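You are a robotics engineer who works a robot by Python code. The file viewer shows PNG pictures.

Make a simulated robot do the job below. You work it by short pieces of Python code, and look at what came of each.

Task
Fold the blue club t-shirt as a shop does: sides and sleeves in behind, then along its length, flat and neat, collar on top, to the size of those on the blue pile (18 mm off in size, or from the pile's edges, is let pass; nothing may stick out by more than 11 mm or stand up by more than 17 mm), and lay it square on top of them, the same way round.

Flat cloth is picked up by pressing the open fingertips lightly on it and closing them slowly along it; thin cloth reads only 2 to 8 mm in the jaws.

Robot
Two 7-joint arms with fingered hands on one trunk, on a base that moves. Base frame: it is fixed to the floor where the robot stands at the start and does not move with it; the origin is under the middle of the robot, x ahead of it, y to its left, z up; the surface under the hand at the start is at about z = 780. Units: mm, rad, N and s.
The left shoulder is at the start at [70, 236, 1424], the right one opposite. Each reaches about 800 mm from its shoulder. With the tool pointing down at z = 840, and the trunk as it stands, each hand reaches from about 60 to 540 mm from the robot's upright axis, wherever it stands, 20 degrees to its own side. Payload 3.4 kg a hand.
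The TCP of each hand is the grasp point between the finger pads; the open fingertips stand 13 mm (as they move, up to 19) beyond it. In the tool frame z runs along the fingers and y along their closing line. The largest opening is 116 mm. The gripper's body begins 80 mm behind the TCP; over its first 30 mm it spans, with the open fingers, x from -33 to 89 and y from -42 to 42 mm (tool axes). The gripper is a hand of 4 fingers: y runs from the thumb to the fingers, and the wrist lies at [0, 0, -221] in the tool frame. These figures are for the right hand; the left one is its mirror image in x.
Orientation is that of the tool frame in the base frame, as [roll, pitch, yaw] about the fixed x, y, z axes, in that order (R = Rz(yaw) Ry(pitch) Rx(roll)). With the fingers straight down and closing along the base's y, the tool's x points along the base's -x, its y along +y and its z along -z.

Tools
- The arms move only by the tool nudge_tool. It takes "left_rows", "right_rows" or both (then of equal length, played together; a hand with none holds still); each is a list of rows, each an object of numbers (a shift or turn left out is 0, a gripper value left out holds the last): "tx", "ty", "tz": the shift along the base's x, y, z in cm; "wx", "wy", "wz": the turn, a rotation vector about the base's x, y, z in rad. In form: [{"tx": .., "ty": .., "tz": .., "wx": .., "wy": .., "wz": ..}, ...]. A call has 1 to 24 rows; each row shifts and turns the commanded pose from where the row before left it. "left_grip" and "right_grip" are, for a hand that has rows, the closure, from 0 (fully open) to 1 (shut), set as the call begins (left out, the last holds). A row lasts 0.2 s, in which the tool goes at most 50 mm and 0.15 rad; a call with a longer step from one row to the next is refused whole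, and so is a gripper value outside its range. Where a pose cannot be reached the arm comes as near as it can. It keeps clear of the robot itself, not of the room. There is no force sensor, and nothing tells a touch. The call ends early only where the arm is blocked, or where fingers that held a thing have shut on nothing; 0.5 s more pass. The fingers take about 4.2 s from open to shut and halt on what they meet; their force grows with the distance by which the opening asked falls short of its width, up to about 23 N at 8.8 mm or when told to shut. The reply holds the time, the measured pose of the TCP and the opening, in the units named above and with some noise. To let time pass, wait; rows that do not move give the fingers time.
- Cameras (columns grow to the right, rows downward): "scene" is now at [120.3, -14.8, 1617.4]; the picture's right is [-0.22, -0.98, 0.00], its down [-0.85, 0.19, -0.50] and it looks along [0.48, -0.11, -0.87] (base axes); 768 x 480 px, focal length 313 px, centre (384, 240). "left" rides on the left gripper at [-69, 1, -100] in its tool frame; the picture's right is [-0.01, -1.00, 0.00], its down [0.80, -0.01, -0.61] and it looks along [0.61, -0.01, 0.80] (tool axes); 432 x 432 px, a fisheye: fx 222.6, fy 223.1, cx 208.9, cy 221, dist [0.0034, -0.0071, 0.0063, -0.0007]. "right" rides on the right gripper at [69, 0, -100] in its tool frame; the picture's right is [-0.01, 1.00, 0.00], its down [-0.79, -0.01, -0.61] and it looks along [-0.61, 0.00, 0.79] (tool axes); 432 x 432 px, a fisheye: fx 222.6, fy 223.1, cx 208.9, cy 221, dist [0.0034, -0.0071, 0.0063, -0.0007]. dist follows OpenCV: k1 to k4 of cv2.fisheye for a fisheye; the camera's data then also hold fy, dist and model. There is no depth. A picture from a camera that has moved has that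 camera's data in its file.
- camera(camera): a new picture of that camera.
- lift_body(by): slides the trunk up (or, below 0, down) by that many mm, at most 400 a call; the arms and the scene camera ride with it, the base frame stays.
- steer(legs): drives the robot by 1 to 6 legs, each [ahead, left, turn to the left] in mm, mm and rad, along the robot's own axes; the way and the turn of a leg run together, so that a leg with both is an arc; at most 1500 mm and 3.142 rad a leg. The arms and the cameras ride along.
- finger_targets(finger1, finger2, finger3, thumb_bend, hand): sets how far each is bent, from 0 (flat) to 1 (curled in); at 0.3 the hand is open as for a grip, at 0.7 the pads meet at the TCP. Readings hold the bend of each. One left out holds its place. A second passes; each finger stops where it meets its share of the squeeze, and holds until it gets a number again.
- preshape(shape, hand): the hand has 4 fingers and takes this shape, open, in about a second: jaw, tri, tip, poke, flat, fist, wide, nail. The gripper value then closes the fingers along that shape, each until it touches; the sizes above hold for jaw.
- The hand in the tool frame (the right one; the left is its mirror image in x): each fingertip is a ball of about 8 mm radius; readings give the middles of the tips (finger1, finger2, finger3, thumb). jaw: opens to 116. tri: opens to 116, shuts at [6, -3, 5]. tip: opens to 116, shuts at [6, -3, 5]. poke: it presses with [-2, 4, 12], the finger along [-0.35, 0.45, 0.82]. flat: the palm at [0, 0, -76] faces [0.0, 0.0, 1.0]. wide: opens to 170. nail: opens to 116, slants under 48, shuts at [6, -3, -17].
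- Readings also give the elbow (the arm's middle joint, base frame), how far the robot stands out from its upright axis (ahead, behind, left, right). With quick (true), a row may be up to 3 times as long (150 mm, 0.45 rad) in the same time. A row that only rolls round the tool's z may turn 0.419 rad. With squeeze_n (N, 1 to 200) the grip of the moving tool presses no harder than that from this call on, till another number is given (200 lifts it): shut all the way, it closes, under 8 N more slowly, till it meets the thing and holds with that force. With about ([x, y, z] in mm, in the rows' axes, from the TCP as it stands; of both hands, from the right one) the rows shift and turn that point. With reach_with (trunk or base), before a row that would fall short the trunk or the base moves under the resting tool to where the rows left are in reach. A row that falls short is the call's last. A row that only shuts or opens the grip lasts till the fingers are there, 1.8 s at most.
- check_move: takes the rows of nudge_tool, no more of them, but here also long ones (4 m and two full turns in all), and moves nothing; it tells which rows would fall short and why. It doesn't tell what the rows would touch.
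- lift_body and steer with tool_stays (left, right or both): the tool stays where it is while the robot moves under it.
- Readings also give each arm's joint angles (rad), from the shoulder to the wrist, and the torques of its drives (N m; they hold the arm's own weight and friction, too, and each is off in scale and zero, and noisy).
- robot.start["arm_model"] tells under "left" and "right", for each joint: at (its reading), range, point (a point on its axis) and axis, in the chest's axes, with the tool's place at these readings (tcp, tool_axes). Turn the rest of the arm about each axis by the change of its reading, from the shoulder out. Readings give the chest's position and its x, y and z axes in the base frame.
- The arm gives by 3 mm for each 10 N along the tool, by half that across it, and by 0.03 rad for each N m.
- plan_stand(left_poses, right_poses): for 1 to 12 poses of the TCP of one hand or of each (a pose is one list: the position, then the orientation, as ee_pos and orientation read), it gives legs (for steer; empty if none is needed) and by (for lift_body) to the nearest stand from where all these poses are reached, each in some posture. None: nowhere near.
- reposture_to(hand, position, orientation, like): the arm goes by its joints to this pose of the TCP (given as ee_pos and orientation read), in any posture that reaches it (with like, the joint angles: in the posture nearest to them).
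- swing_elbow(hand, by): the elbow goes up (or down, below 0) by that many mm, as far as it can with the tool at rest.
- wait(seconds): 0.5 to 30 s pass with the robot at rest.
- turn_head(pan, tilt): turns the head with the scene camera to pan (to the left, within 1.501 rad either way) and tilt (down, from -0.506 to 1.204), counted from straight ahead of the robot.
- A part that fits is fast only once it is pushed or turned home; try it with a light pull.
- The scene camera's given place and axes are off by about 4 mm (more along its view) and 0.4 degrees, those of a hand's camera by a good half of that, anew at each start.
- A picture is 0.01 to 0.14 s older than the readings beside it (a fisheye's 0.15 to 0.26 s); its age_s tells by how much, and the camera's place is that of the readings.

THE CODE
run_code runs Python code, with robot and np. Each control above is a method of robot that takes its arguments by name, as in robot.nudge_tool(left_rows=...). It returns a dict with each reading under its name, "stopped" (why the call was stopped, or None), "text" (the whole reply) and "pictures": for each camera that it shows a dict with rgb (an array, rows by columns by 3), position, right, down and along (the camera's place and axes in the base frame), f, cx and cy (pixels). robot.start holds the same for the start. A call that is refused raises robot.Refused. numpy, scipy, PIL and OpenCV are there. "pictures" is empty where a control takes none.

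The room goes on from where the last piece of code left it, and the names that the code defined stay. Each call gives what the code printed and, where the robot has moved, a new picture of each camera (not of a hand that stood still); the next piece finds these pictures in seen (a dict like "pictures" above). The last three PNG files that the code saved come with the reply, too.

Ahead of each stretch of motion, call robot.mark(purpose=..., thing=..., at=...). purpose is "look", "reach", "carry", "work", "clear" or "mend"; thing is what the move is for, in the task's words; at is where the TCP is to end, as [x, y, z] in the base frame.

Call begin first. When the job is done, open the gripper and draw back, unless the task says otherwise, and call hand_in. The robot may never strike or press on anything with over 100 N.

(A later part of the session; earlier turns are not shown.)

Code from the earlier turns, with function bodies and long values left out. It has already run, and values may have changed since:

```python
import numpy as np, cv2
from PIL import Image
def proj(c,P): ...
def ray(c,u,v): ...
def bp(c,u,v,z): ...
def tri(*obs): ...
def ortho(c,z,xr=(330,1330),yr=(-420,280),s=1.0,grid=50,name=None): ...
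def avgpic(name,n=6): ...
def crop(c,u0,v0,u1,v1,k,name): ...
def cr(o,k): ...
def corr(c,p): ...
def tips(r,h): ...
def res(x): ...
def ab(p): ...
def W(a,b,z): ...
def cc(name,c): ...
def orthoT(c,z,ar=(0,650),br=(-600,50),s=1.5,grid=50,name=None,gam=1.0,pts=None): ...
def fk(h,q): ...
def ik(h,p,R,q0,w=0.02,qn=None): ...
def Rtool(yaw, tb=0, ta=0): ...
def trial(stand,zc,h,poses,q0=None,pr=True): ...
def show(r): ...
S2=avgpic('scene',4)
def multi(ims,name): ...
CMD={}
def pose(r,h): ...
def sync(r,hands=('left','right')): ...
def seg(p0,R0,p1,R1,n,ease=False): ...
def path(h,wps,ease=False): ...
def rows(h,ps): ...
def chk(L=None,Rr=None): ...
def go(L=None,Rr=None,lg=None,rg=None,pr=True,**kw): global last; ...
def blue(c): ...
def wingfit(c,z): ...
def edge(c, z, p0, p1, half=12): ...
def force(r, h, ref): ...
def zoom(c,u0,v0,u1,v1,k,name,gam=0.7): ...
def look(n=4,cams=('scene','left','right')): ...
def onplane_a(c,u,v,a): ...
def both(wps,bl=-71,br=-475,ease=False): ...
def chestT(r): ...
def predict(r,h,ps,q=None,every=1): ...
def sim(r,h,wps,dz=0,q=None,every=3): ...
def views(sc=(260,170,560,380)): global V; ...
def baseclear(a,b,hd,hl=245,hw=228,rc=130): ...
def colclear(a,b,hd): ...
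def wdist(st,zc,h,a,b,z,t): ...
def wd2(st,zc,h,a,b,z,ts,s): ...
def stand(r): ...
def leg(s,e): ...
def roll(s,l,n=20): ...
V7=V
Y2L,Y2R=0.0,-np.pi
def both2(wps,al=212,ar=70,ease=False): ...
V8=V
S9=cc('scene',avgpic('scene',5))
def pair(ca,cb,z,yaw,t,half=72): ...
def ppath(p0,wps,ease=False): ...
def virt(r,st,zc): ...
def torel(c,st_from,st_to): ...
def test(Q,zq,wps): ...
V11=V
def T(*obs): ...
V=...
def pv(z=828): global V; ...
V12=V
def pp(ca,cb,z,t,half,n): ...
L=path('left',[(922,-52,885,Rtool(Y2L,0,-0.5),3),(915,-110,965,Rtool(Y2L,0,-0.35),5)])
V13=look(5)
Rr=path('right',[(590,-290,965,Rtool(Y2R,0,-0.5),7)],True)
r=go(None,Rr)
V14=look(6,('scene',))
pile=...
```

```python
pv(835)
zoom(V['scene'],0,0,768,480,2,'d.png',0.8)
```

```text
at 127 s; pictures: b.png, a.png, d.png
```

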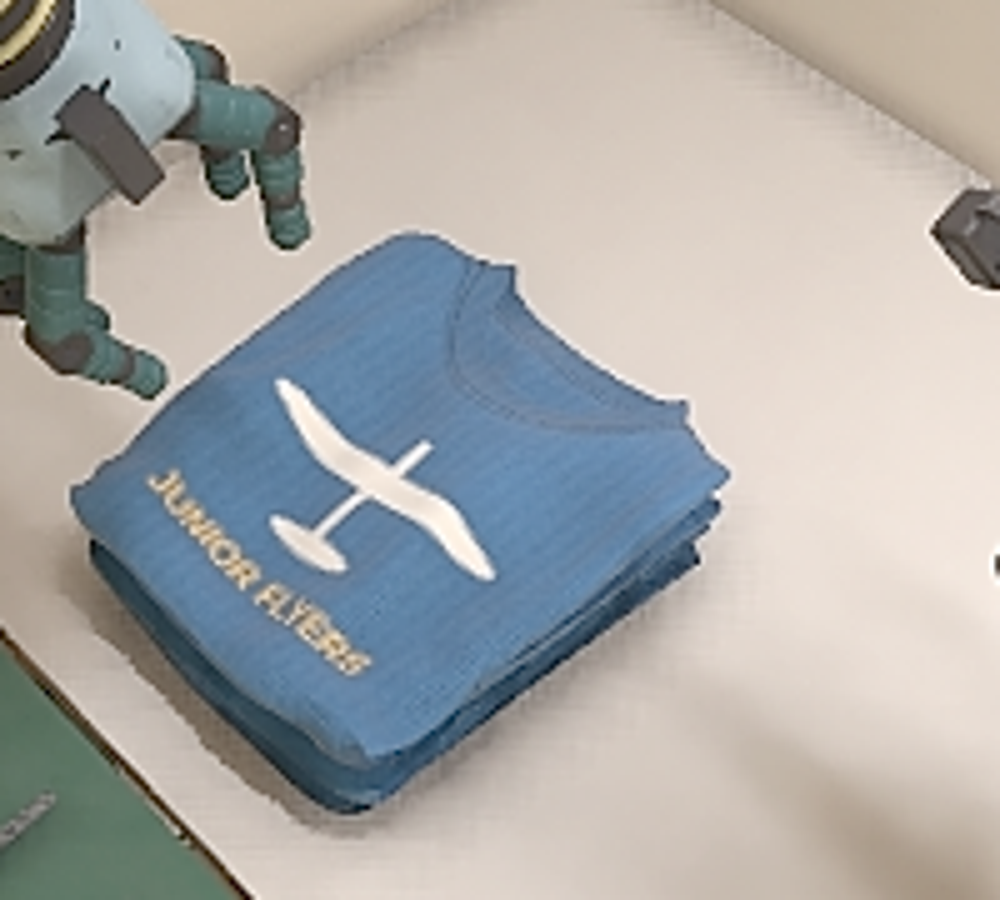

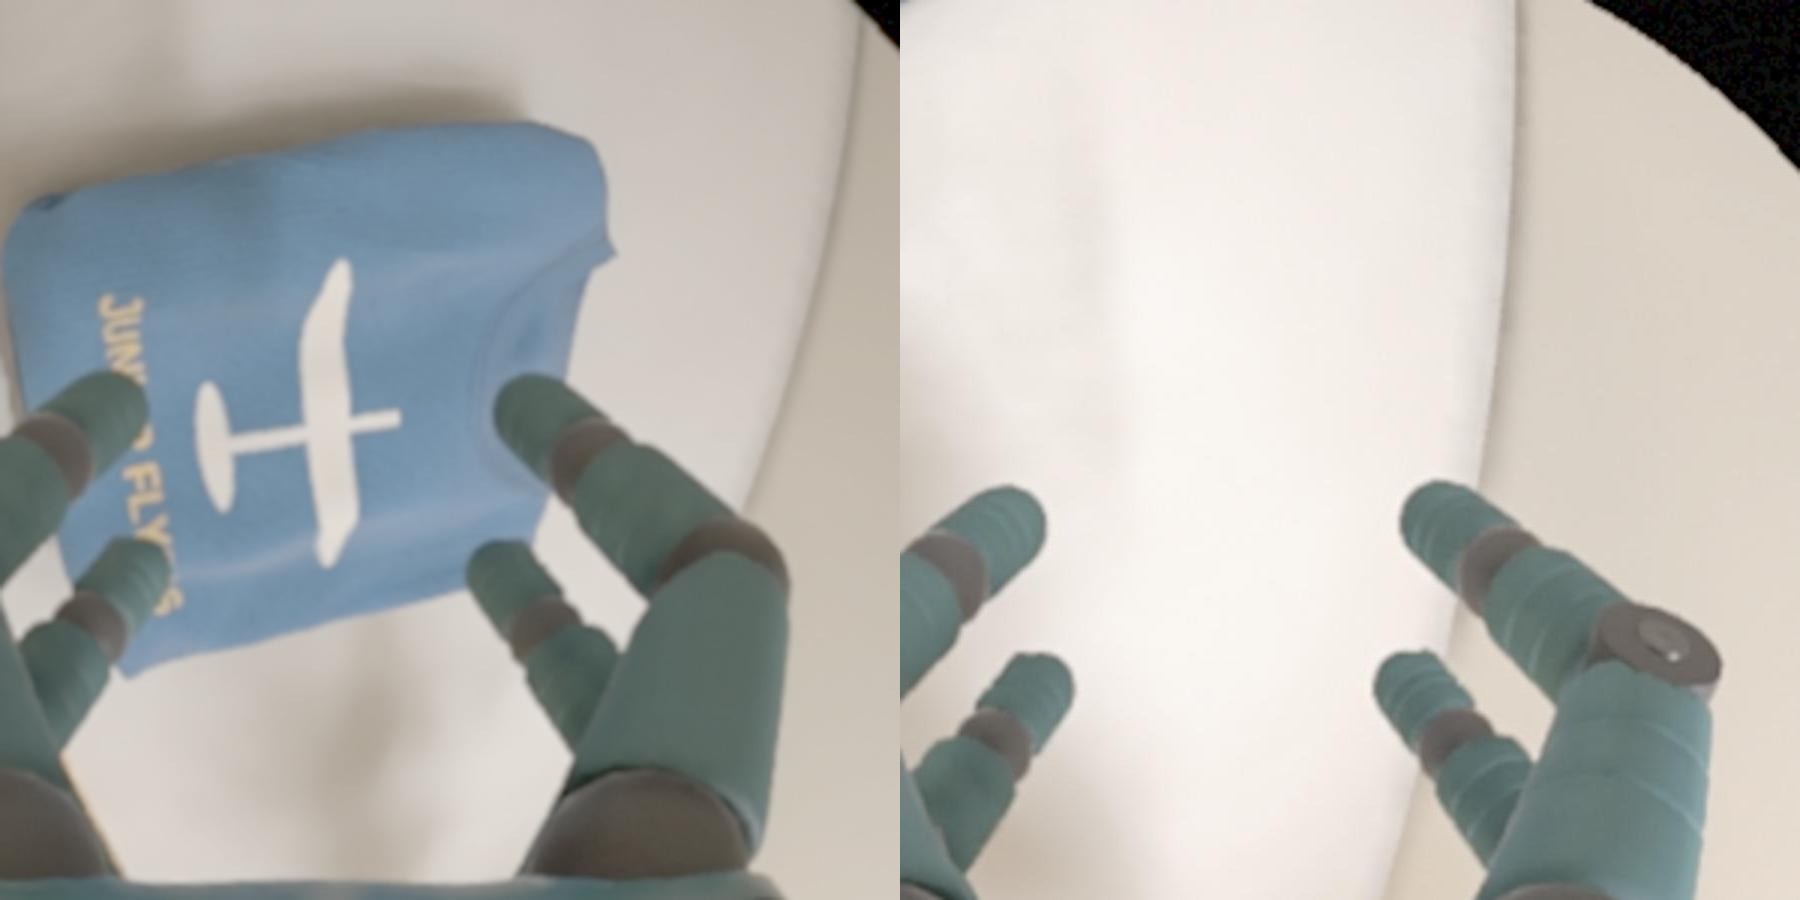

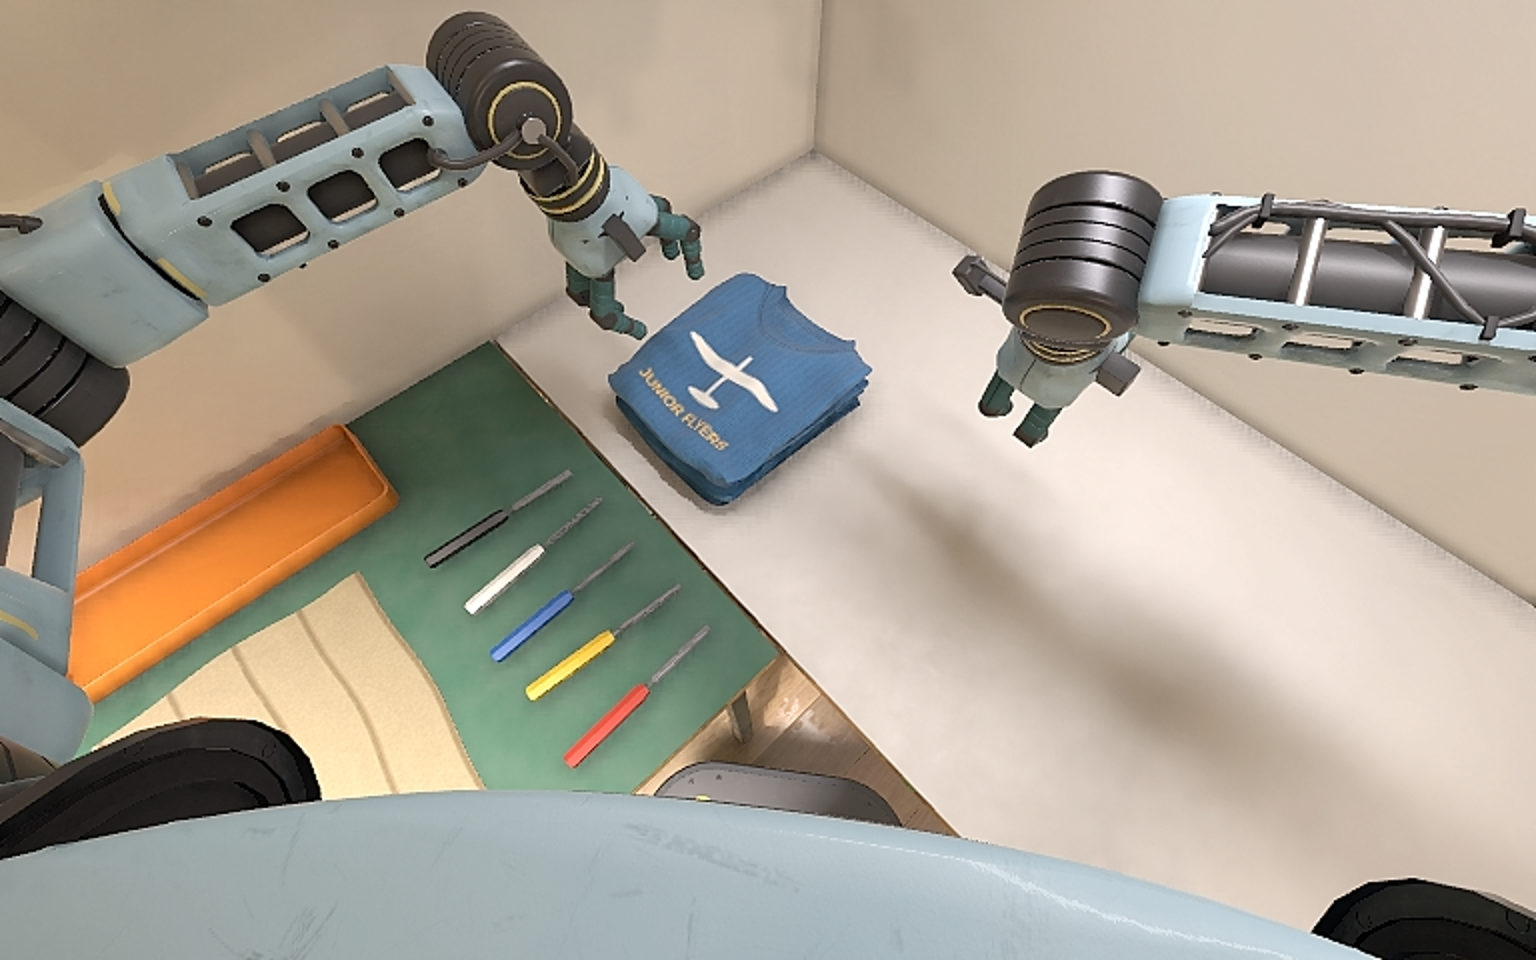

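```python
import os
for k,v in list(globals().items()):
    if isinstance(v,dict) and any(isinstance(x,dict) and 'rgb' in x for x in v.values()): print('views',k,[ (kk,np.round(np.r_[ab(np.array(x['position'])),x['position'][2]])) for kk,x in v.items() if isinstance(x,dict) and 'position' in x])
    elif isinstance(v,dict) and 'rgb' in v: print('pic',k,np.round(np.r_[ab(np.array(v['position'])),v['position'][2]]))
    elif isinstance(v,dict) and 'pictures' in v: print('reply',k,v.get('time'),list(v['pictures'].keys()))
print(os.getcwd(),os.listdir('.'),os.listdir('/tmp/w'))
```

```text
views seen [('scene', array([ 506.,  118., 1397.])), ('right', array([ 659., -243., 1054.])), ('left', array([ 983.,  -73., 1058.]))]
views P0 [('scene', array([-311., -187., 1617.])), ('right', array([  -8., -425., 1082.])), ('left', array([ 117.,  -85., 1103.]))]
pic S0 [-311. -187. 1617.]
pic R0 [  -8. -425. 1082.]
pic L0 [ 117.  -85. 1103.]
views C0 [('scene', array([-311., -187., 1617.])), ('right', array([  -8., -425., 1082.])), ('left', array([ 117.,  -85., 1103.]))]
pic Sc [-311. -186. 1617.]
reply r None []
pic S1 [-145. -159. 1617.]
pic S2 [-147. -160. 1532.]
pic R2 [ 183. -357.  997.]
pic S [ 175.  112. 1501.]
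reply last None []
pic L3 [232.  -1. 925.]
pic R3 [ 232. -405.  926.]
pic c [ 763.  -68. 1053.]
reply ref None []
views V [('scene', array([ 506.,  119., 1396.])), ('left', array([ 983.,  -73., 1058.])), ('right', array([ 658., -243., 1053.]))]
views V4 [('scene', array([-147., -160., 1532.])), ('left', array([246.,   3., 958.])), ('right', array([ 246., -397.,  957.]))]
views V5 [('scene', array([-147., -160., 1501.])), ('left', array([244.,   5., 936.])), ('right', array([ 247., -396.,  936.]))]
views V6 [('scene', array([-147., -159., 1501.])), ('left', array([240., -32., 970.])), ('right', array([ 241., -181.,  971.]))]
views V7 [('scene', array([ 153.,  113., 1501.])), ('left', array([ 286., -271.,  970.])), ('right', array([ 139., -277.,  971.]))]
pic S8 [ 153.  113. 1501.]
views V8 [('scene', array([ 153.,  113., 1501.])), ('left', array([ 283., -244., 1152.])), ('right', array([ 139., -248., 1152.]))]
reply r2 None []
pic S9 [ 175.  112. 1501.]
pic Sa [-145. -158. 1617.]
reply rv None []
views V10 [('scene', array([ 508.,  118., 1501.])), ('left', array([1002., -231., 1253.])), ('right', array([ 858., -232., 1254.]))]
views V11 [('scene', array([ 508.,  119., 1397.])), ('left', array([1001., -230., 1149.])), ('right', array([ 857., -232., 1149.]))]
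views V12 [('scene', array([ 506.,  121., 1396.])), ('left', array([1003.,  -25.,  919.])), ('right', array([857., -28., 920.]))]
views V13 [('scene', array([ 507.,  120., 1396.])), ('left', array([ 983.,  -73., 1058.])), ('right', array([ 763.,  -68., 1053.]))]
views V14 [('scene', array([ 506.,  119., 1396.]))]
/workdir/runs/start0 ['now.json', '.link', '.new', 'a.png', '.mark', 'c.png', '.shown', 'd.png', 'printed.txt', 'pics', 'b.png'] ['0.jpg', '1.jpg', '2.jpg']
at 127 s; pictures: none, as the robot has not moved
```

```python
orthoT(S2,783,ar=(-20,680),br=(-600,150),s=1,grid=50,name='/tmp/w/0.jpg',gam=0.7)
orthoT(V7['scene'],785,ar=(-20,680),br=(-600,150),s=1,grid=50,name='/tmp/w/1.jpg',gam=0.7)
multi(['/tmp/w/0.jpg','/tmp/w/1.jpg'],'a.png')
orthoT(S9,790,ar=(50,450),br=(-600,20),s=2,grid=50,name='b.png',gam=0.6)
for i,k in enumerate(['left','right']): zoom(V8[k],0,0,432,432,2,'/tmp/w/%d.jpg'%i,0.6)
multi(['/tmp/w/0.jpg','/tmp/w/1.jpg'],'c.png')
```

```text
at 127 s; pictures: a.png, b.png, c.png
```

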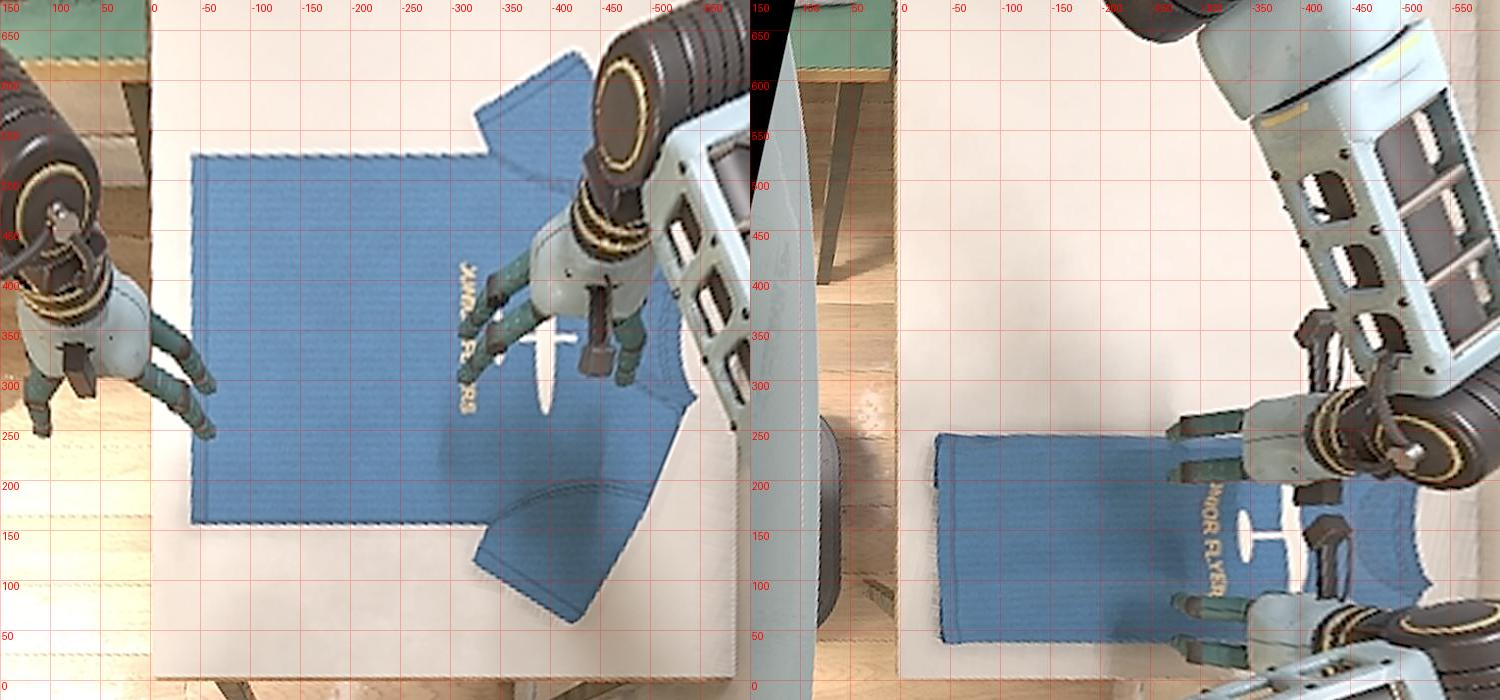

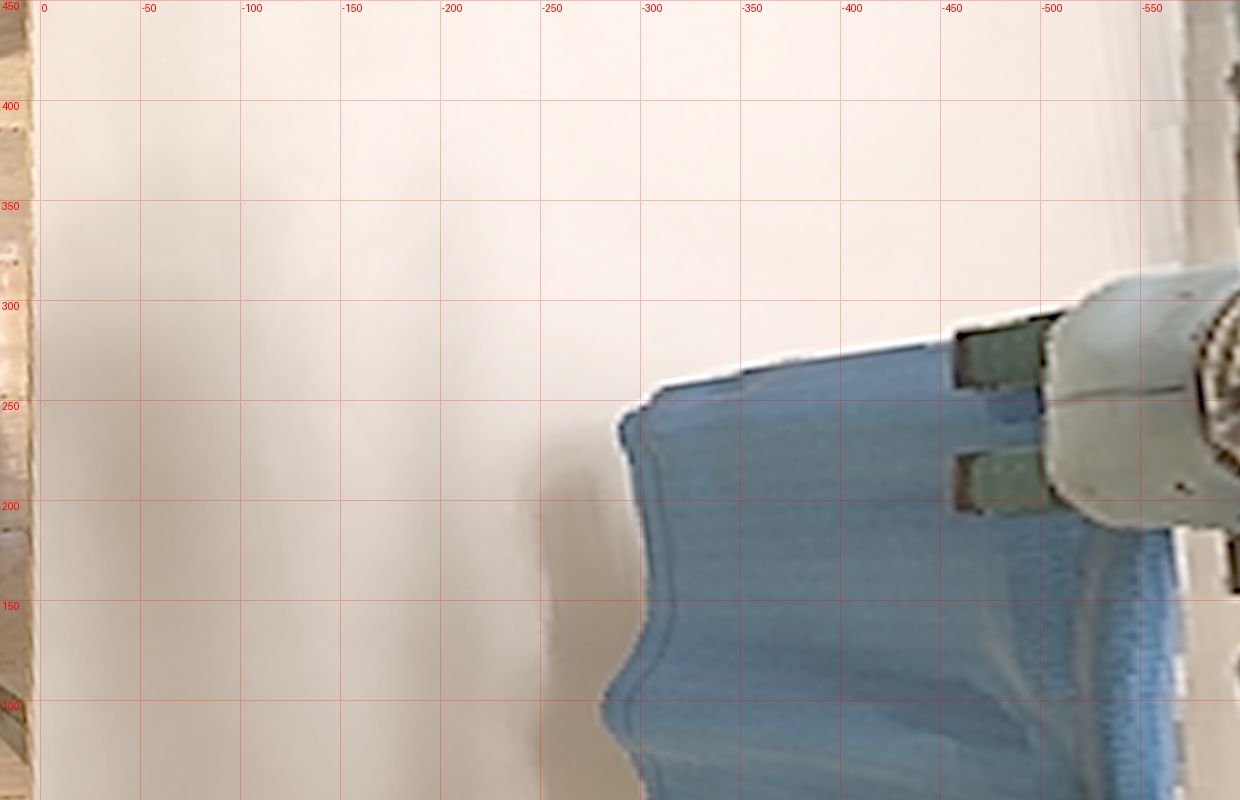

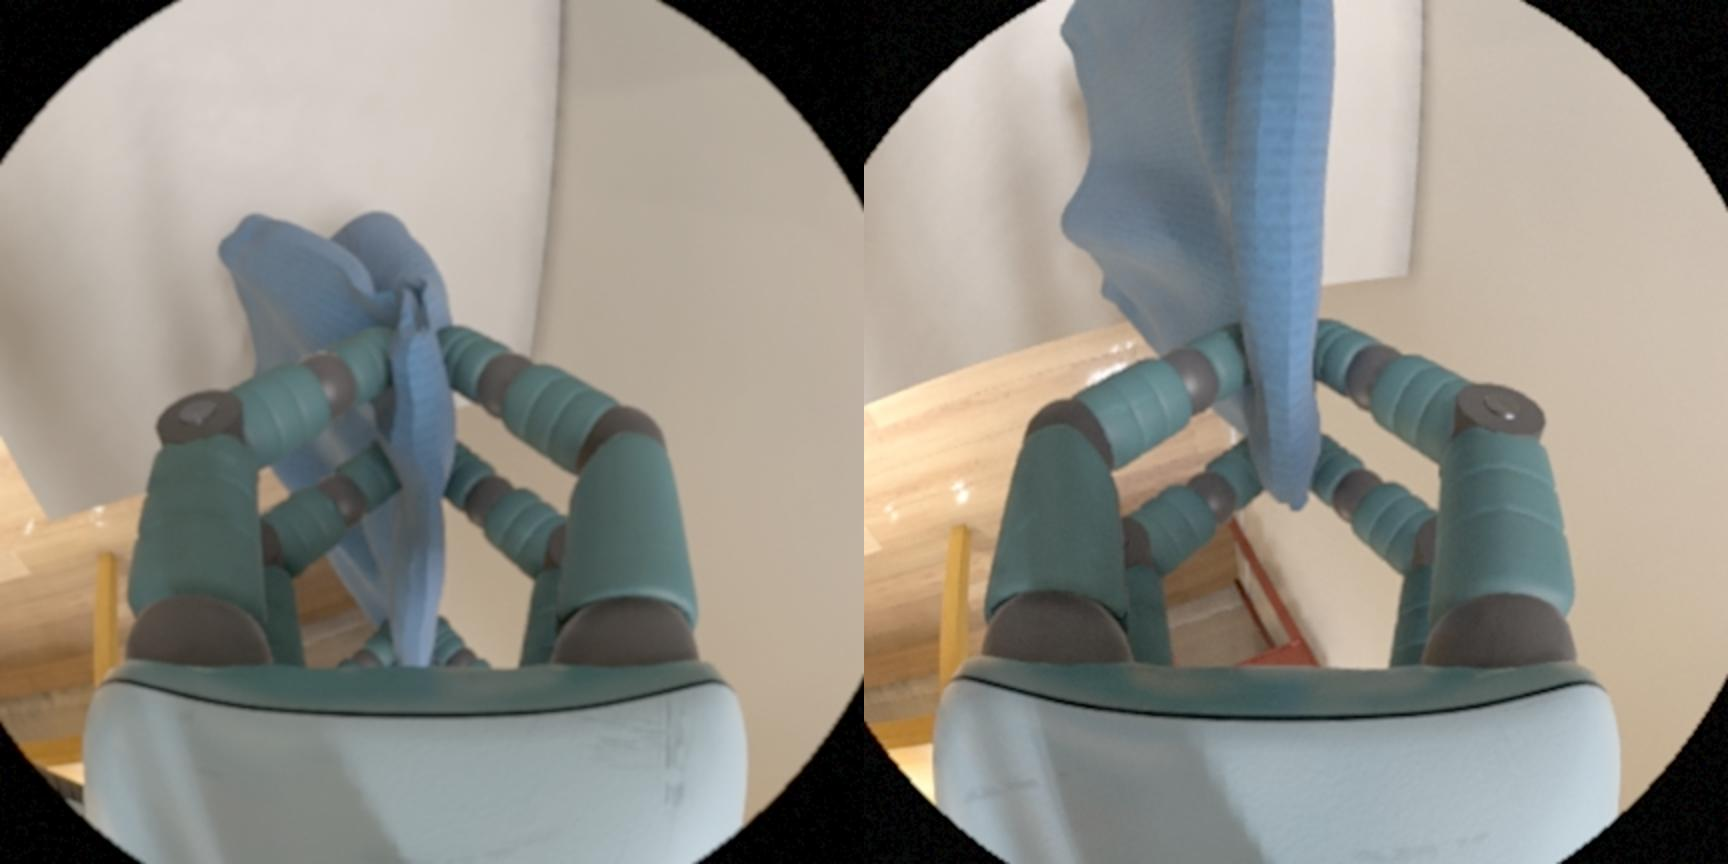

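```python
s0=stand(r); print(s0, baseclear(*s0), colclear(*s0))
def reachq(st,zc,h,a,b,z,R,q0=None):
    rv=virt(r,np.array(st),zc); c,Rc=chestT(rv)
    q=np.array(r[h+'_joint angles']) if q0 is None else q0
    q,e,er=ik(h,Rc.T@(W(a,b,z)-c),Rc.T@R,q,w=0.003); el=Rc@fk(h,q)[2][3]+c
    return q,e,er,np.r_[ab(el),el[2]]
for st in [tuple(s0),(425,170,-1.0),(425,160,-1.1),(430,150,-1.1),(425,140,-1.2),(425,130,-1.4),(420,110,-1.3),(425,100,-1.2),(430,120,-1.0),(420,80,-1.1)]:
    print(np.round(st,2),'base %.0f col %.0f'%(baseclear(*st),colclear(*st)))
    for zc in (1203,1120):
        for tb in (-0.4,-0.2,0):
            q,e,er,el=reachq(st,zc,'left',1015,-192,840,Rtool(0,tb,0))
            print('    zc',zc,'tb',tb,'err %.0f %.2f'%(e,er),q.round(2),el.round())
```

```text
[421.26338487 204.6960199   -0.863     ] 27.754726938264923 194.61353076457527
[421.26 204.7   -0.86] base 28 col 195
    zc 1203 tb -0.4 err 11 0.02 [ 1.28 -0.08 -1.46  0.2  -2.16  1.15 -0.29] [ 776.   77. 1129.]
    zc 1203 tb -0.2 err 23 0.05 [ 1.3  -0.02 -1.37  0.2  -2.02  1.2  -0.44] [ 791.   84. 1136.]
    zc 1203 tb 0 err 38 0.09 [ 1.31  0.03 -1.32  0.2  -1.86  1.27 -0.54] [ 804.   92. 1140.]
    zc 1120 tb -0.4 err 0 0.00 [ 1.43 -0.02 -1.56  0.32 -2.01  1.31 -0.29] [ 794.   79. 1084.]
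    zc 1120 tb -0.2 err 13 0.03 [ 1.43 -0.03 -1.34  0.2  -2.01  1.36 -0.46] [ 795.   78. 1091.]
    zc 1120 tb 0 err 29 0.07 [ 1.44  0.03 -1.29  0.2  -1.87  1.43 -0.55] [ 808.   87. 1094.]
[425. 170.  -1.] base -12 col 176
    zc 1203 tb -0.4 err 0 0.00 [ 1.27  0.52 -1.59  1.01 -2.12  1.3   0.05] [ 883.   97. 1130.]
    zc 1203 tb -0.2 err 0 0.00 [ 1.27  0.48 -1.5   0.82 -1.93  1.3  -0.17] [ 878.   89. 1130.]
    zc 1203 tb 0 err 0 0.00 [ 1.28  0.32 -1.37  0.4  -1.78  1.36 -0.5 ] [ 850.   54. 1132.]
    zc 1120 tb -0.4 err 0 0.00 [ 1.4   0.6  -1.54  1.16 -2.07  1.46  0.04] [ 899.  109. 1082.]
    zc 1120 tb -0.2 err 0 0.00 [ 1.4   0.57 -1.47  0.98 -1.9   1.47 -0.14] [ 895.  102. 1082.]
    zc 1120 tb 0 err 0 0.00 [ 1.39  0.47 -1.38  0.69 -1.76  1.52 -0.36] [ 881.   81. 1081.]
[425.  160.   -1.1] base -21 col 166
    zc 1203 tb -0.4 err 0 0.00 [ 1.24  0.76 -1.56  1.24 -2.14  1.32  0.14] [ 909.   99. 1133.]
    zc 1203 tb -0.2 err 0 0.00 [ 1.23  0.75 -1.49  1.1  -1.93  1.31 -0.07] [ 908.   96. 1133.]
    zc 1203 tb 0 err 0 0.00 [ 1.22  0.69 -1.39  0.86 -1.75  1.36 -0.3 ] [ 900.   82. 1129.]
    zc 1120 tb -0.4 err 0 0.00 [ 1.37  0.83 -1.51  1.37 -2.09  1.49  0.11] [ 921.  110. 1081.]
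    zc 1120 tb -0.2 err 0 0.00 [ 1.36  0.82 -1.44  1.22 -1.89  1.49 -0.06] [ 920.  108. 1082.]
    zc 1120 tb 0 err 0 0.00 [ 1.35  0.77 -1.37  1.01 -1.73  1.53 -0.24] [ 914.   95. 1079.]
[430.  150.   -1.1] base -30 col 161
    zc 1203 tb -0.4 err 0 0.00 [ 1.23  0.8  -1.56  1.31 -2.15  1.33  0.17] [ 919.   99. 1134.]
    zc 1203 tb -0.2 err 0 0.00 [ 1.22  0.8  -1.49  1.18 -1.94  1.32 -0.03] [ 919.   98. 1134.]
    zc 1203 tb 0 err 0 0.00 [ 1.21  0.75 -1.4   0.97 -1.75  1.36 -0.26] [ 913.   87. 1130.]
    zc 1120 tb -0.4 err 0 0.00 [ 1.36  0.87 -1.51  1.44 -2.09  1.51  0.13] [ 930.  111. 1081.]
    zc 1120 tb -0.2 err 0 0.00 [ 1.35  0.87 -1.44  1.3  -1.9   1.49 -0.03] [ 929.  109. 1082.]
    zc 1120 tb 0 err 0 0.00 [ 1.34  0.82 -1.37  1.1  -1.72  1.53 -0.21] [ 925.   99. 1079.]
[425.  140.   -1.2] base -26 col 155
    zc 1203 tb -0.4 err 0 0.00 [ 1.18  1.02 -1.53  1.47 -2.16  1.32  0.22] [ 930.   97. 1141.]
    zc 1203 tb -0.2 err 0 0.00 [ 1.18  1.03 -1.47  1.34 -1.92  1.29  0.01] [ 930.   98. 1143.]
    zc 1203 tb 0 err 0 0.00 [ 1.16  0.99 -1.39  1.16 -1.71  1.33 -0.21] [ 927.   89. 1138.]
    zc 1120 tb -0.4 err 0 0.00 [ 1.31  1.1  -1.46  1.59 -2.09  1.5   0.16] [ 937.  110. 1085.]
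    zc 1120 tb -0.2 err 0 0.00 [ 1.31  1.1  -1.41  1.46 -1.88  1.48  0.  ] [ 937.  110. 1086.]
    zc 1120 tb 0 err 0 0.00 [ 1.29  1.06 -1.35  1.27 -1.69  1.51 -0.17] [ 935.  101. 1083.]
[425.  130.   -1.4] base -11 col 135
    zc 1203 tb -0.4 err 0 0.00 [ 1.09  1.41 -1.53  1.7  -2.13  1.24  0.3 ] [ 942.   85. 1171.]
    zc 1203 tb -0.2 err 0 0.00 [ 1.1   1.43 -1.5   1.58 -1.86  1.19  0.08] [ 942.   88. 1175.]
    zc 1203 tb 0 err 0 0.00 [ 1.09  1.4  -1.46  1.41 -1.59  1.2  -0.16] [ 942.   82. 1172.]
    zc 1120 tb -0.4 err 0 0.00 [ 1.21  1.51 -1.43  1.82 -2.05  1.44  0.21] [ 944.  106. 1108.]
    zc 1120 tb -0.2 err 0 0.00 [ 1.22  1.51 -1.4   1.69 -1.81  1.4   0.04] [ 944.  107. 1110.]
    zc 1120 tb 0 err 0 0.00 [ 1.22  1.49 -1.38  1.52 -1.59  1.42 -0.14] [ 944.  101. 1109.]
[420.  110.   -1.3] base -15 col 150
    zc 1203 tb -0.4 err 0 0.00 [ 1.11  1.3  -1.52  1.67 -2.15  1.27  0.27] [ 937.   90. 1161.]
    zc 1203 tb -0.2 err 0 0.00 [ 1.12  1.32 -1.48  1.55 -1.89  1.23  0.05] [ 937.   92. 1164.]
    zc 1203 tb 0 err 0 0.00 [ 1.1   1.29 -1.43  1.38 -1.64  1.25 -0.18] [ 936.   85. 1160.]
    zc 1120 tb -0.4 err 0 0.00 [ 1.23  1.39 -1.43  1.79 -2.07  1.46  0.19] [ 940.  108. 1099.]
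    zc 1120 tb -0.2 err 0 0.00 [ 1.24  1.4  -1.39  1.66 -1.84  1.43  0.02] [ 940.  108. 1101.]
    zc 1120 tb 0 err 0 0.00 [ 1.24  1.37 -1.36  1.49 -1.63  1.45 -0.16] [ 940.  101. 1099.]
[425.  100.   -1.2] base -28 col 155
    zc 1203 tb -0.4 err 0 0.00 [ 1.14  1.16 -1.53  1.63 -2.18  1.31  0.25] [ 938.   94. 1149.]
    zc 1203 tb -0.2 err 0 0.00 [ 1.15  1.17 -1.48  1.51 -1.93  1.27  0.05] [ 939.   96. 1152.]
    zc 1203 tb 0 err 0 0.00 [ 1.13  1.15 -1.41  1.34 -1.69  1.29 -0.17] [ 937.   90. 1148.]
    zc 1120 tb -0.4 err 0 0.00 [ 1.27  1.24 -1.45  1.75 -2.09  1.5   0.18] [ 943.  109. 1090.]
    zc 1120 tb -0.2 err 0 0.00 [ 1.27  1.24 -1.4   1.62 -1.87  1.47  0.02] [ 943.  110. 1092.]
    zc 1120 tb 0 err 0 0.00 [ 1.26  1.22 -1.35  1.45 -1.67  1.49 -0.15] [ 942.  103. 1090.]
[430. 120.  -1.] base -41 col 156
    zc 1203 tb -0.4 err 0 0.00 [ 1.24  0.73 -1.58  1.32 -2.17  1.34  0.15] [ 915.  100. 1132.]
    zc 1203 tb -0.2 err 0 0.00 [ 1.24  0.72 -1.5   1.19 -1.95  1.32 -0.05] [ 914.   98. 1132.]
    zc 1203 tb 0 err 0 0.00 [ 1.22  0.67 -1.41  0.97 -1.76  1.37 -0.27] [ 908.   86. 1128.]
    zc 1120 tb -0.4 err 0 0.00 [ 1.37  0.8  -1.52  1.45 -2.1   1.5   0.12] [ 926.  111. 1080.]
    zc 1120 tb -0.2 err 0 0.00 [ 1.36  0.79 -1.45  1.3  -1.9   1.5  -0.04] [ 925.  108. 1081.]
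    zc 1120 tb 0 err 0 0.00 [ 1.35  0.74 -1.38  1.1  -1.73  1.53 -0.22] [ 921.   97. 1077.]
[420.   80.   -1.1] base -30 col 126
    zc 1203 tb -0.4 err 0 0.00 [ 1.17  1.06 -1.54  1.59 -2.19  1.32  0.21] [ 928.   97. 1142.]
    zc 1203 tb -0.2 err 0 0.00 [ 1.17  1.06 -1.48  1.46 -1.95  1.29  0.01] [ 928.   97. 1144.]
    zc 1203 tb 0 err 0 0.00 [ 1.15  1.02 -1.41  1.28 -1.72  1.32 -0.21] [ 926.   89. 1140.]
    zc 1120 tb -0.4 err 0 0.00 [ 1.3   1.13 -1.46  1.71 -2.1   1.5   0.15] [ 934.  110. 1085.]
    zc 1120 tb -0.2 err 0 0.00 [ 1.3   1.13 -1.41  1.57 -1.89  1.48 -0.01] [ 934.  109. 1087.]
    zc 1120 tb 0 err 0 0.00 [ 1.28  1.09 -1.36  1.39 -1.69  1.51 -0.18] [ 933.  101. 1084.]
at 127 s; pictures: none, as the robot has not moved
```

```python
res=[]
for a in (385,395,405,415):
  for b in (200,180,160,140,120):
    for hd in (-0.863,-0.95,-1.05,-1.15,-1.25):
        e=np.array([a,b,hd]); l=leg(s0,e); w=roll(s0,l,10)
        bc=min(baseclear(*p) for p in w)
        if bc<18: continue
        q,er,_,el=reachq(e,1203,'left',1015,-192,840,Rtool(0,-0.3,0))
        if er>1: continue
        q2,er2,_,el2=reachq(e,1203,'right',880,-185,860,Rtool(-np.pi,-0.7,0))
        res.append((a,b,hd,round(bc),q[3].round(2),round(er2),q2[3].round(2),np.round(l,2)))
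for x in res: print(x)
```

```text
(385, 200, -1.05, 28, np.float64(0.42), 13, np.float64(0.48), array([-17.09, -32.39,  -0.19]))
(385, 200, -1.15, 25, np.float64(0.79), 37, np.float64(0.61), array([-15.48, -33.27,  -0.29]))
(385, 200, -1.25, 21, np.float64(0.99), 62, np.float64(0.72), array([-13.84, -34.09,  -0.39]))
(385, 180, -1.05, 21, np.float64(0.71), 10, np.float64(0.53), array([ -0.72, -43.93,  -0.19]))
(395, 200, -1.05, 25, np.float64(0.55), 5, np.float64(0.47), array([-11.32, -24.2 ,  -0.19]))
(395, 200, -1.15, 21, np.float64(0.85), 29, np.float64(0.6), array([-10.11, -24.79,  -0.29]))
(395, 180, -0.95, 21, np.float64(0.38), 0, np.float64(0.82), array([  3.25, -35.92,  -0.09]))
(405, 200, -1.05, 20, np.float64(0.65), 0, np.float64(0.53), array([ -5.54, -16.02,  -0.19]))
at 127 s; pictures: none, as the robot has not moved
```

```python
e=np.array([400,200,-1.08]); l=leg(s0,e); print(l,[round(baseclear(*p)) for p in roll(s0,l,6)])
robot.mark(purpose='mend',thing='blue club t-shirt: far side fold that rolled open',at=[float(x) for x in W(1014,-192,880)])
r=robot.steer(legs=[l],tool_stays='left'); sync(r); show(r)
RP=Rtool(0,-0.3,0)
L=path('left',[(975,-160,935,Rtool(0,-0.17,-0.15),3),(1014,-192,885,RP,3)])
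predict(r,'left',L); t=chk(L)
if not r['stopped'] and 'every row is in reach' in t:
    r=go(L,None,lg=0.57)
```

```text
[-8.132147059686876, -20.246418219594148, -0.21700000000000008] [28, 26, 24, 23, 22, 22, 22]
left ab [ 914.9 -106.9] z 963.5 rpy [-2.791, 0.002, -2.997] open 60.8 elbow [914. 277.] 1174.0 q [1.218, 1.262, -1.26, 1.868, -1.719, 1.229, 0.112] tq [9.25, 2.91, 6.92, 0.27, -0.04, -0.3, 0.0]
right ab [ 460.5 -317.4] z 964.1 rpy [2.642, 0.0, -0.078] open 60.4 elbow [ 184. -244.] 1219.0 q [1.677, 0.742, -1.824, 2.035, 1.105, -1.59, 2.033] tq [11.62, 0.62, 6.87, 0.01, -0.53, -0.07, 0.14]
base [402.4 198.3] -1.072 chest [773.9, 464.9, 1203.2] out [570.0, 260.0, 560.0, 470.0] t 129.6 stopped None
left [ 935. -125.] 954 err 0 [ 1.25  1.13 -1.29  1.71 -1.79  1.3   0.09] elbow [914. 242.] 1167
left [ 955. -142.] 944 err 0 [ 1.29  1.01 -1.32  1.55 -1.84  1.36  0.05] elbow [910. 209.] 1163
left [ 975. -160.] 935 err 0 [ 1.32  0.89 -1.36  1.37 -1.9   1.4   0.01] elbow [902. 175.] 1161
left [ 988. -171.] 918 err 0 [ 1.32  0.79 -1.4   1.23 -1.94  1.4  -0.03] elbow [893. 151.] 1156
left [1001. -181.] 902 err 0 [ 1.33  0.68 -1.43  1.06 -1.98  1.39 -0.08] elbow [880. 125.] 1152
left [1014. -192.] 885 err 0 [ 1.33  0.56 -1.46  0.85 -2.01  1.37 -0.15] elbow [861.  96.] 1147
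every row is in reach
left fingertips at the last pose, as now bent (base frame): [[1448.0, 203.0, 886.0], [1412.0, 199.0, 875.0], [1423.0, 122.0, 874.0], [1459.0, 127.0, 886.0]]
left ab [1013.9 -192.1] z 884.6 rpy [3.138, 0.297, -3.004] open 48.9 elbow [864. 100.] 1145.0 q [1.314, 0.576, -1.433, 0.883, -2.033, 1.386, -0.138] tq [14.77, 1.02, 4.63, 0.73, -0.33, -0.14, 0.04]
right ab [ 460.2 -317.5] z 964.1 rpy [2.642, -0.002, -0.078] open 60.4 elbow [ 183. -244.] 1220.0 q [1.677, 0.744, -1.824, 2.039, 1.105, -1.59, 2.037] tq [11.52, 0.64, 6.78, -0.11, -0.5, -0.06, 0.13]
base [402.4 198.3] -1.072 chest [774.1, 464.1, 1203.2] out [700.0, 260.0, 420.0, 470.0] t 131.3 stopped None
  left meas-cmd [-0.1 -0.1 -0.4] [0.003 0.003 0.001] tips [[-19.1, 32.4, 5.4], [19.0, 33.8, 4.2], [19.0, -33.4, 5.1], [-19.0, -32.9, 4.4]]
  right meas-cmd [-0.3 -0.2  0. ] [-0.    -0.002 -0.   ] tips [[18.7, 39.4, 3.9], [-18.6, 37.8, 4.4], [-19.5, -39.2, 4.8], [18.9, -37.3, 3.0]]
at 131 s; pictures: scene, right, left
```

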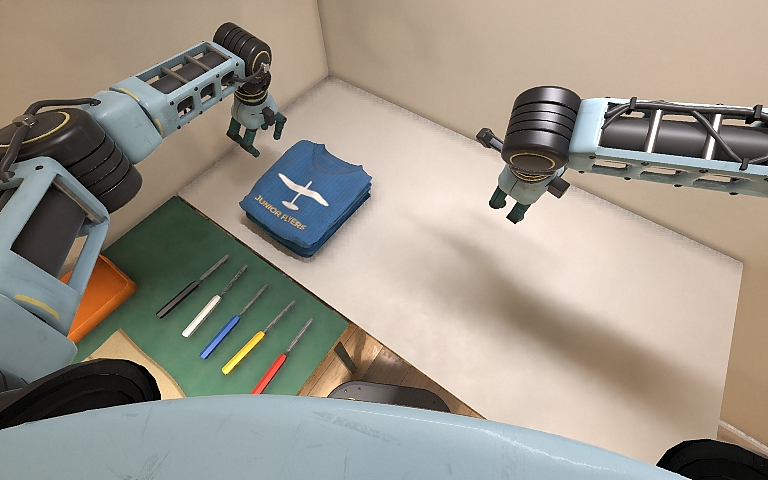

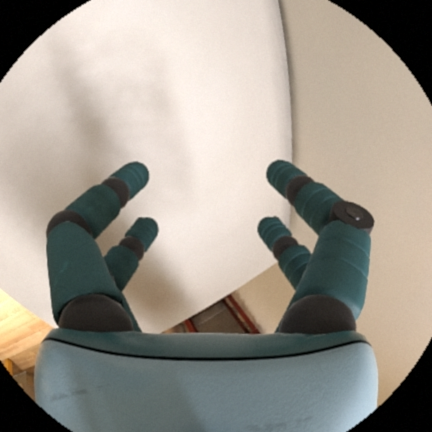

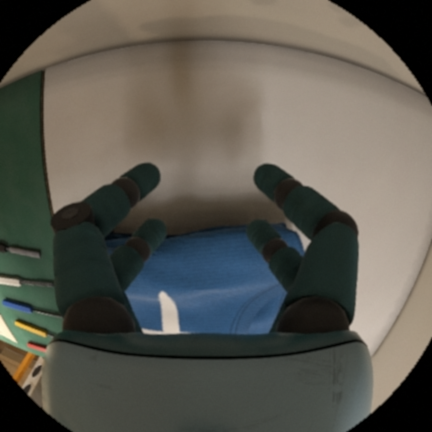

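```python
V15=look(6,('scene','left'))
def views(V,z=836):
    for i,k in enumerate(['scene','left']): orthoT(V[k],z,ar=(720,1030),br=(-330,-20),s=2.5,grid=20,name='/tmp/w/%d.jpg'%i,gam=0.7 if k=='scene' else 0.45,pts=pile)
    multi(['/tmp/w/0.jpg','/tmp/w/1.jpg'],'c.png')
    zoom(V['scene'],210,100,400,280,5,'b.png',0.7)
    zoom(V['left'],60,130,360,350,4,'a.png',0.42)
views(V15)
print(np.r_[ab(V15['left']['position']),V15['left']['position'][2]])
```

```text
[1051.3990945  -191.21058689 1001.07085643]
at 131 s; pictures: c.png, b.png, a.png
```

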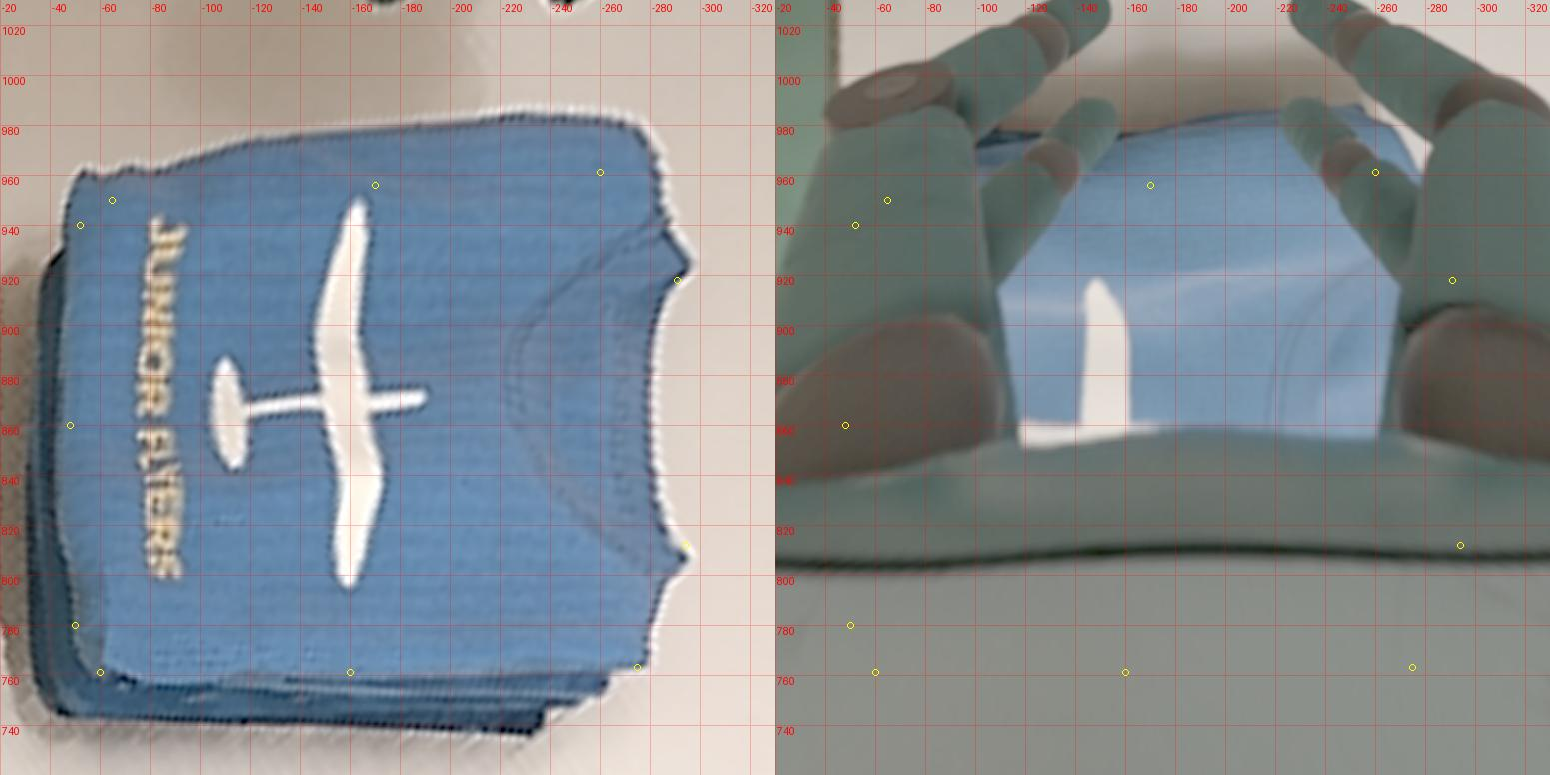

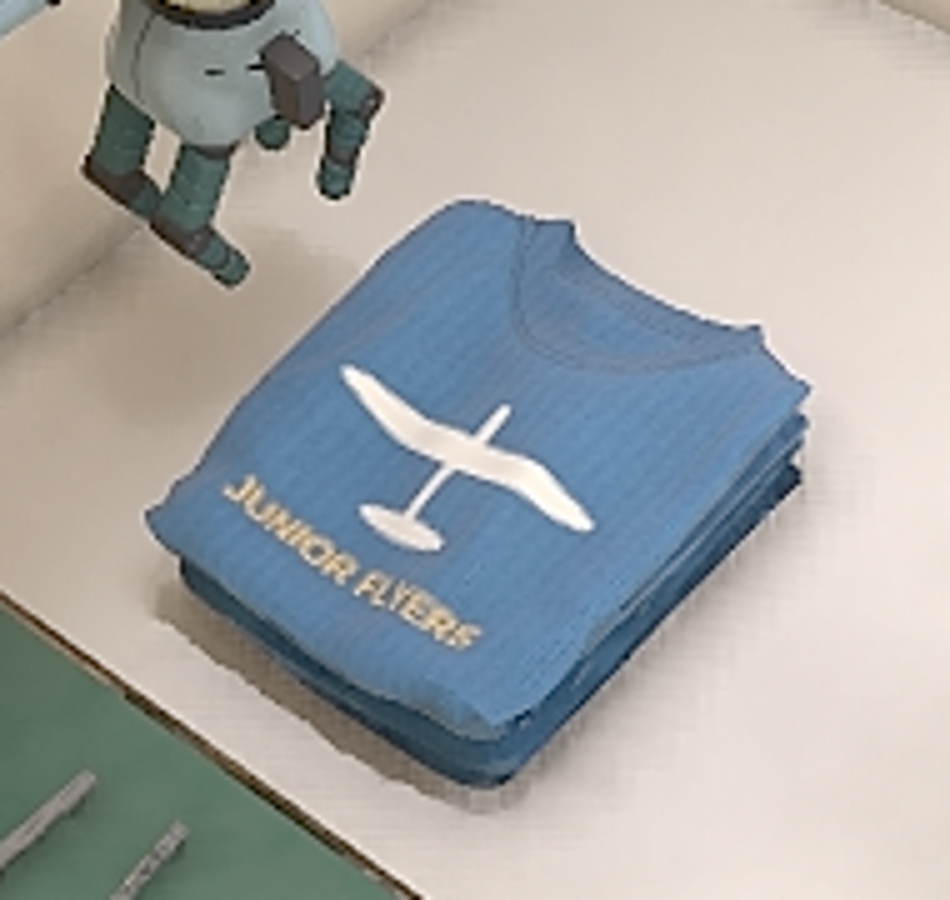

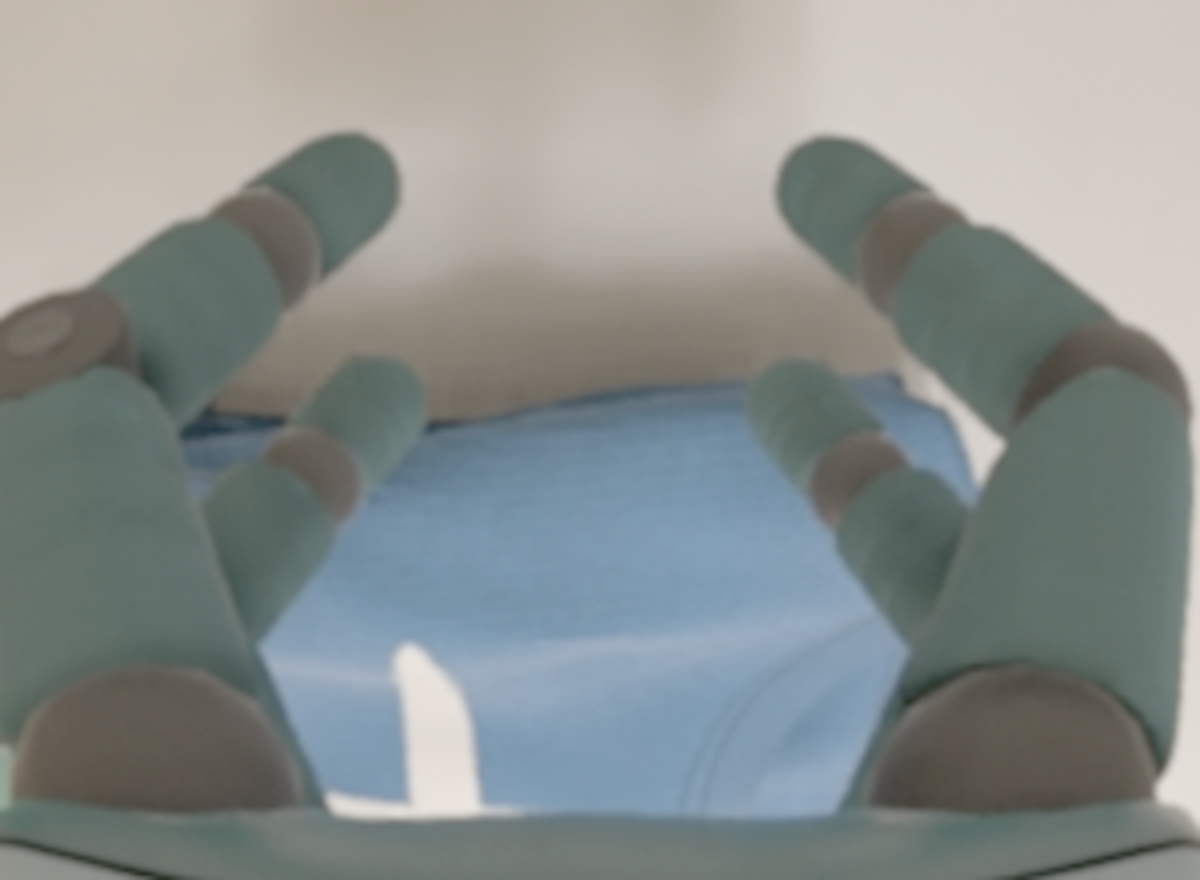

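```python
V15=look(14,('scene','left'))
zoom(V15['left'],160,205,320,265,9,'a.png',0.42)
for i,(Vx,k) in enumerate([(V11,'left'),(V12,'left'),(V13,'left')]):
    orthoT(Vx[k],800,ar=(880,1030),br=(-330,-20),s=4,grid=20,name='/tmp/w/%d.jpg'%i,gam=0.5,pts=pile)
orthoT(V15['left'],800,ar=(880,1030),br=(-330,-20),s=4,grid=20,name='/tmp/w/3.jpg',gam=0.42,pts=pile)
def vstack(fs,name):
    ims=[Image.open(f) for f in fs]; I=Image.new('RGB',(max(i.size[0] for i in ims),sum(i.size[1] for i in ims)))
    y=0
    for i in ims: I.paste(i,(0,y)); y+=i.size[1]
    I.save(name)
vstack(['/tmp/w/0.jpg','/tmp/w/1.jpg'],'b.png'); vstack(['/tmp/w/2.jpg','/tmp/w/3.jpg'],'c.png')
```

```text
at 131 s; pictures: a.png, b.png, c.png
```

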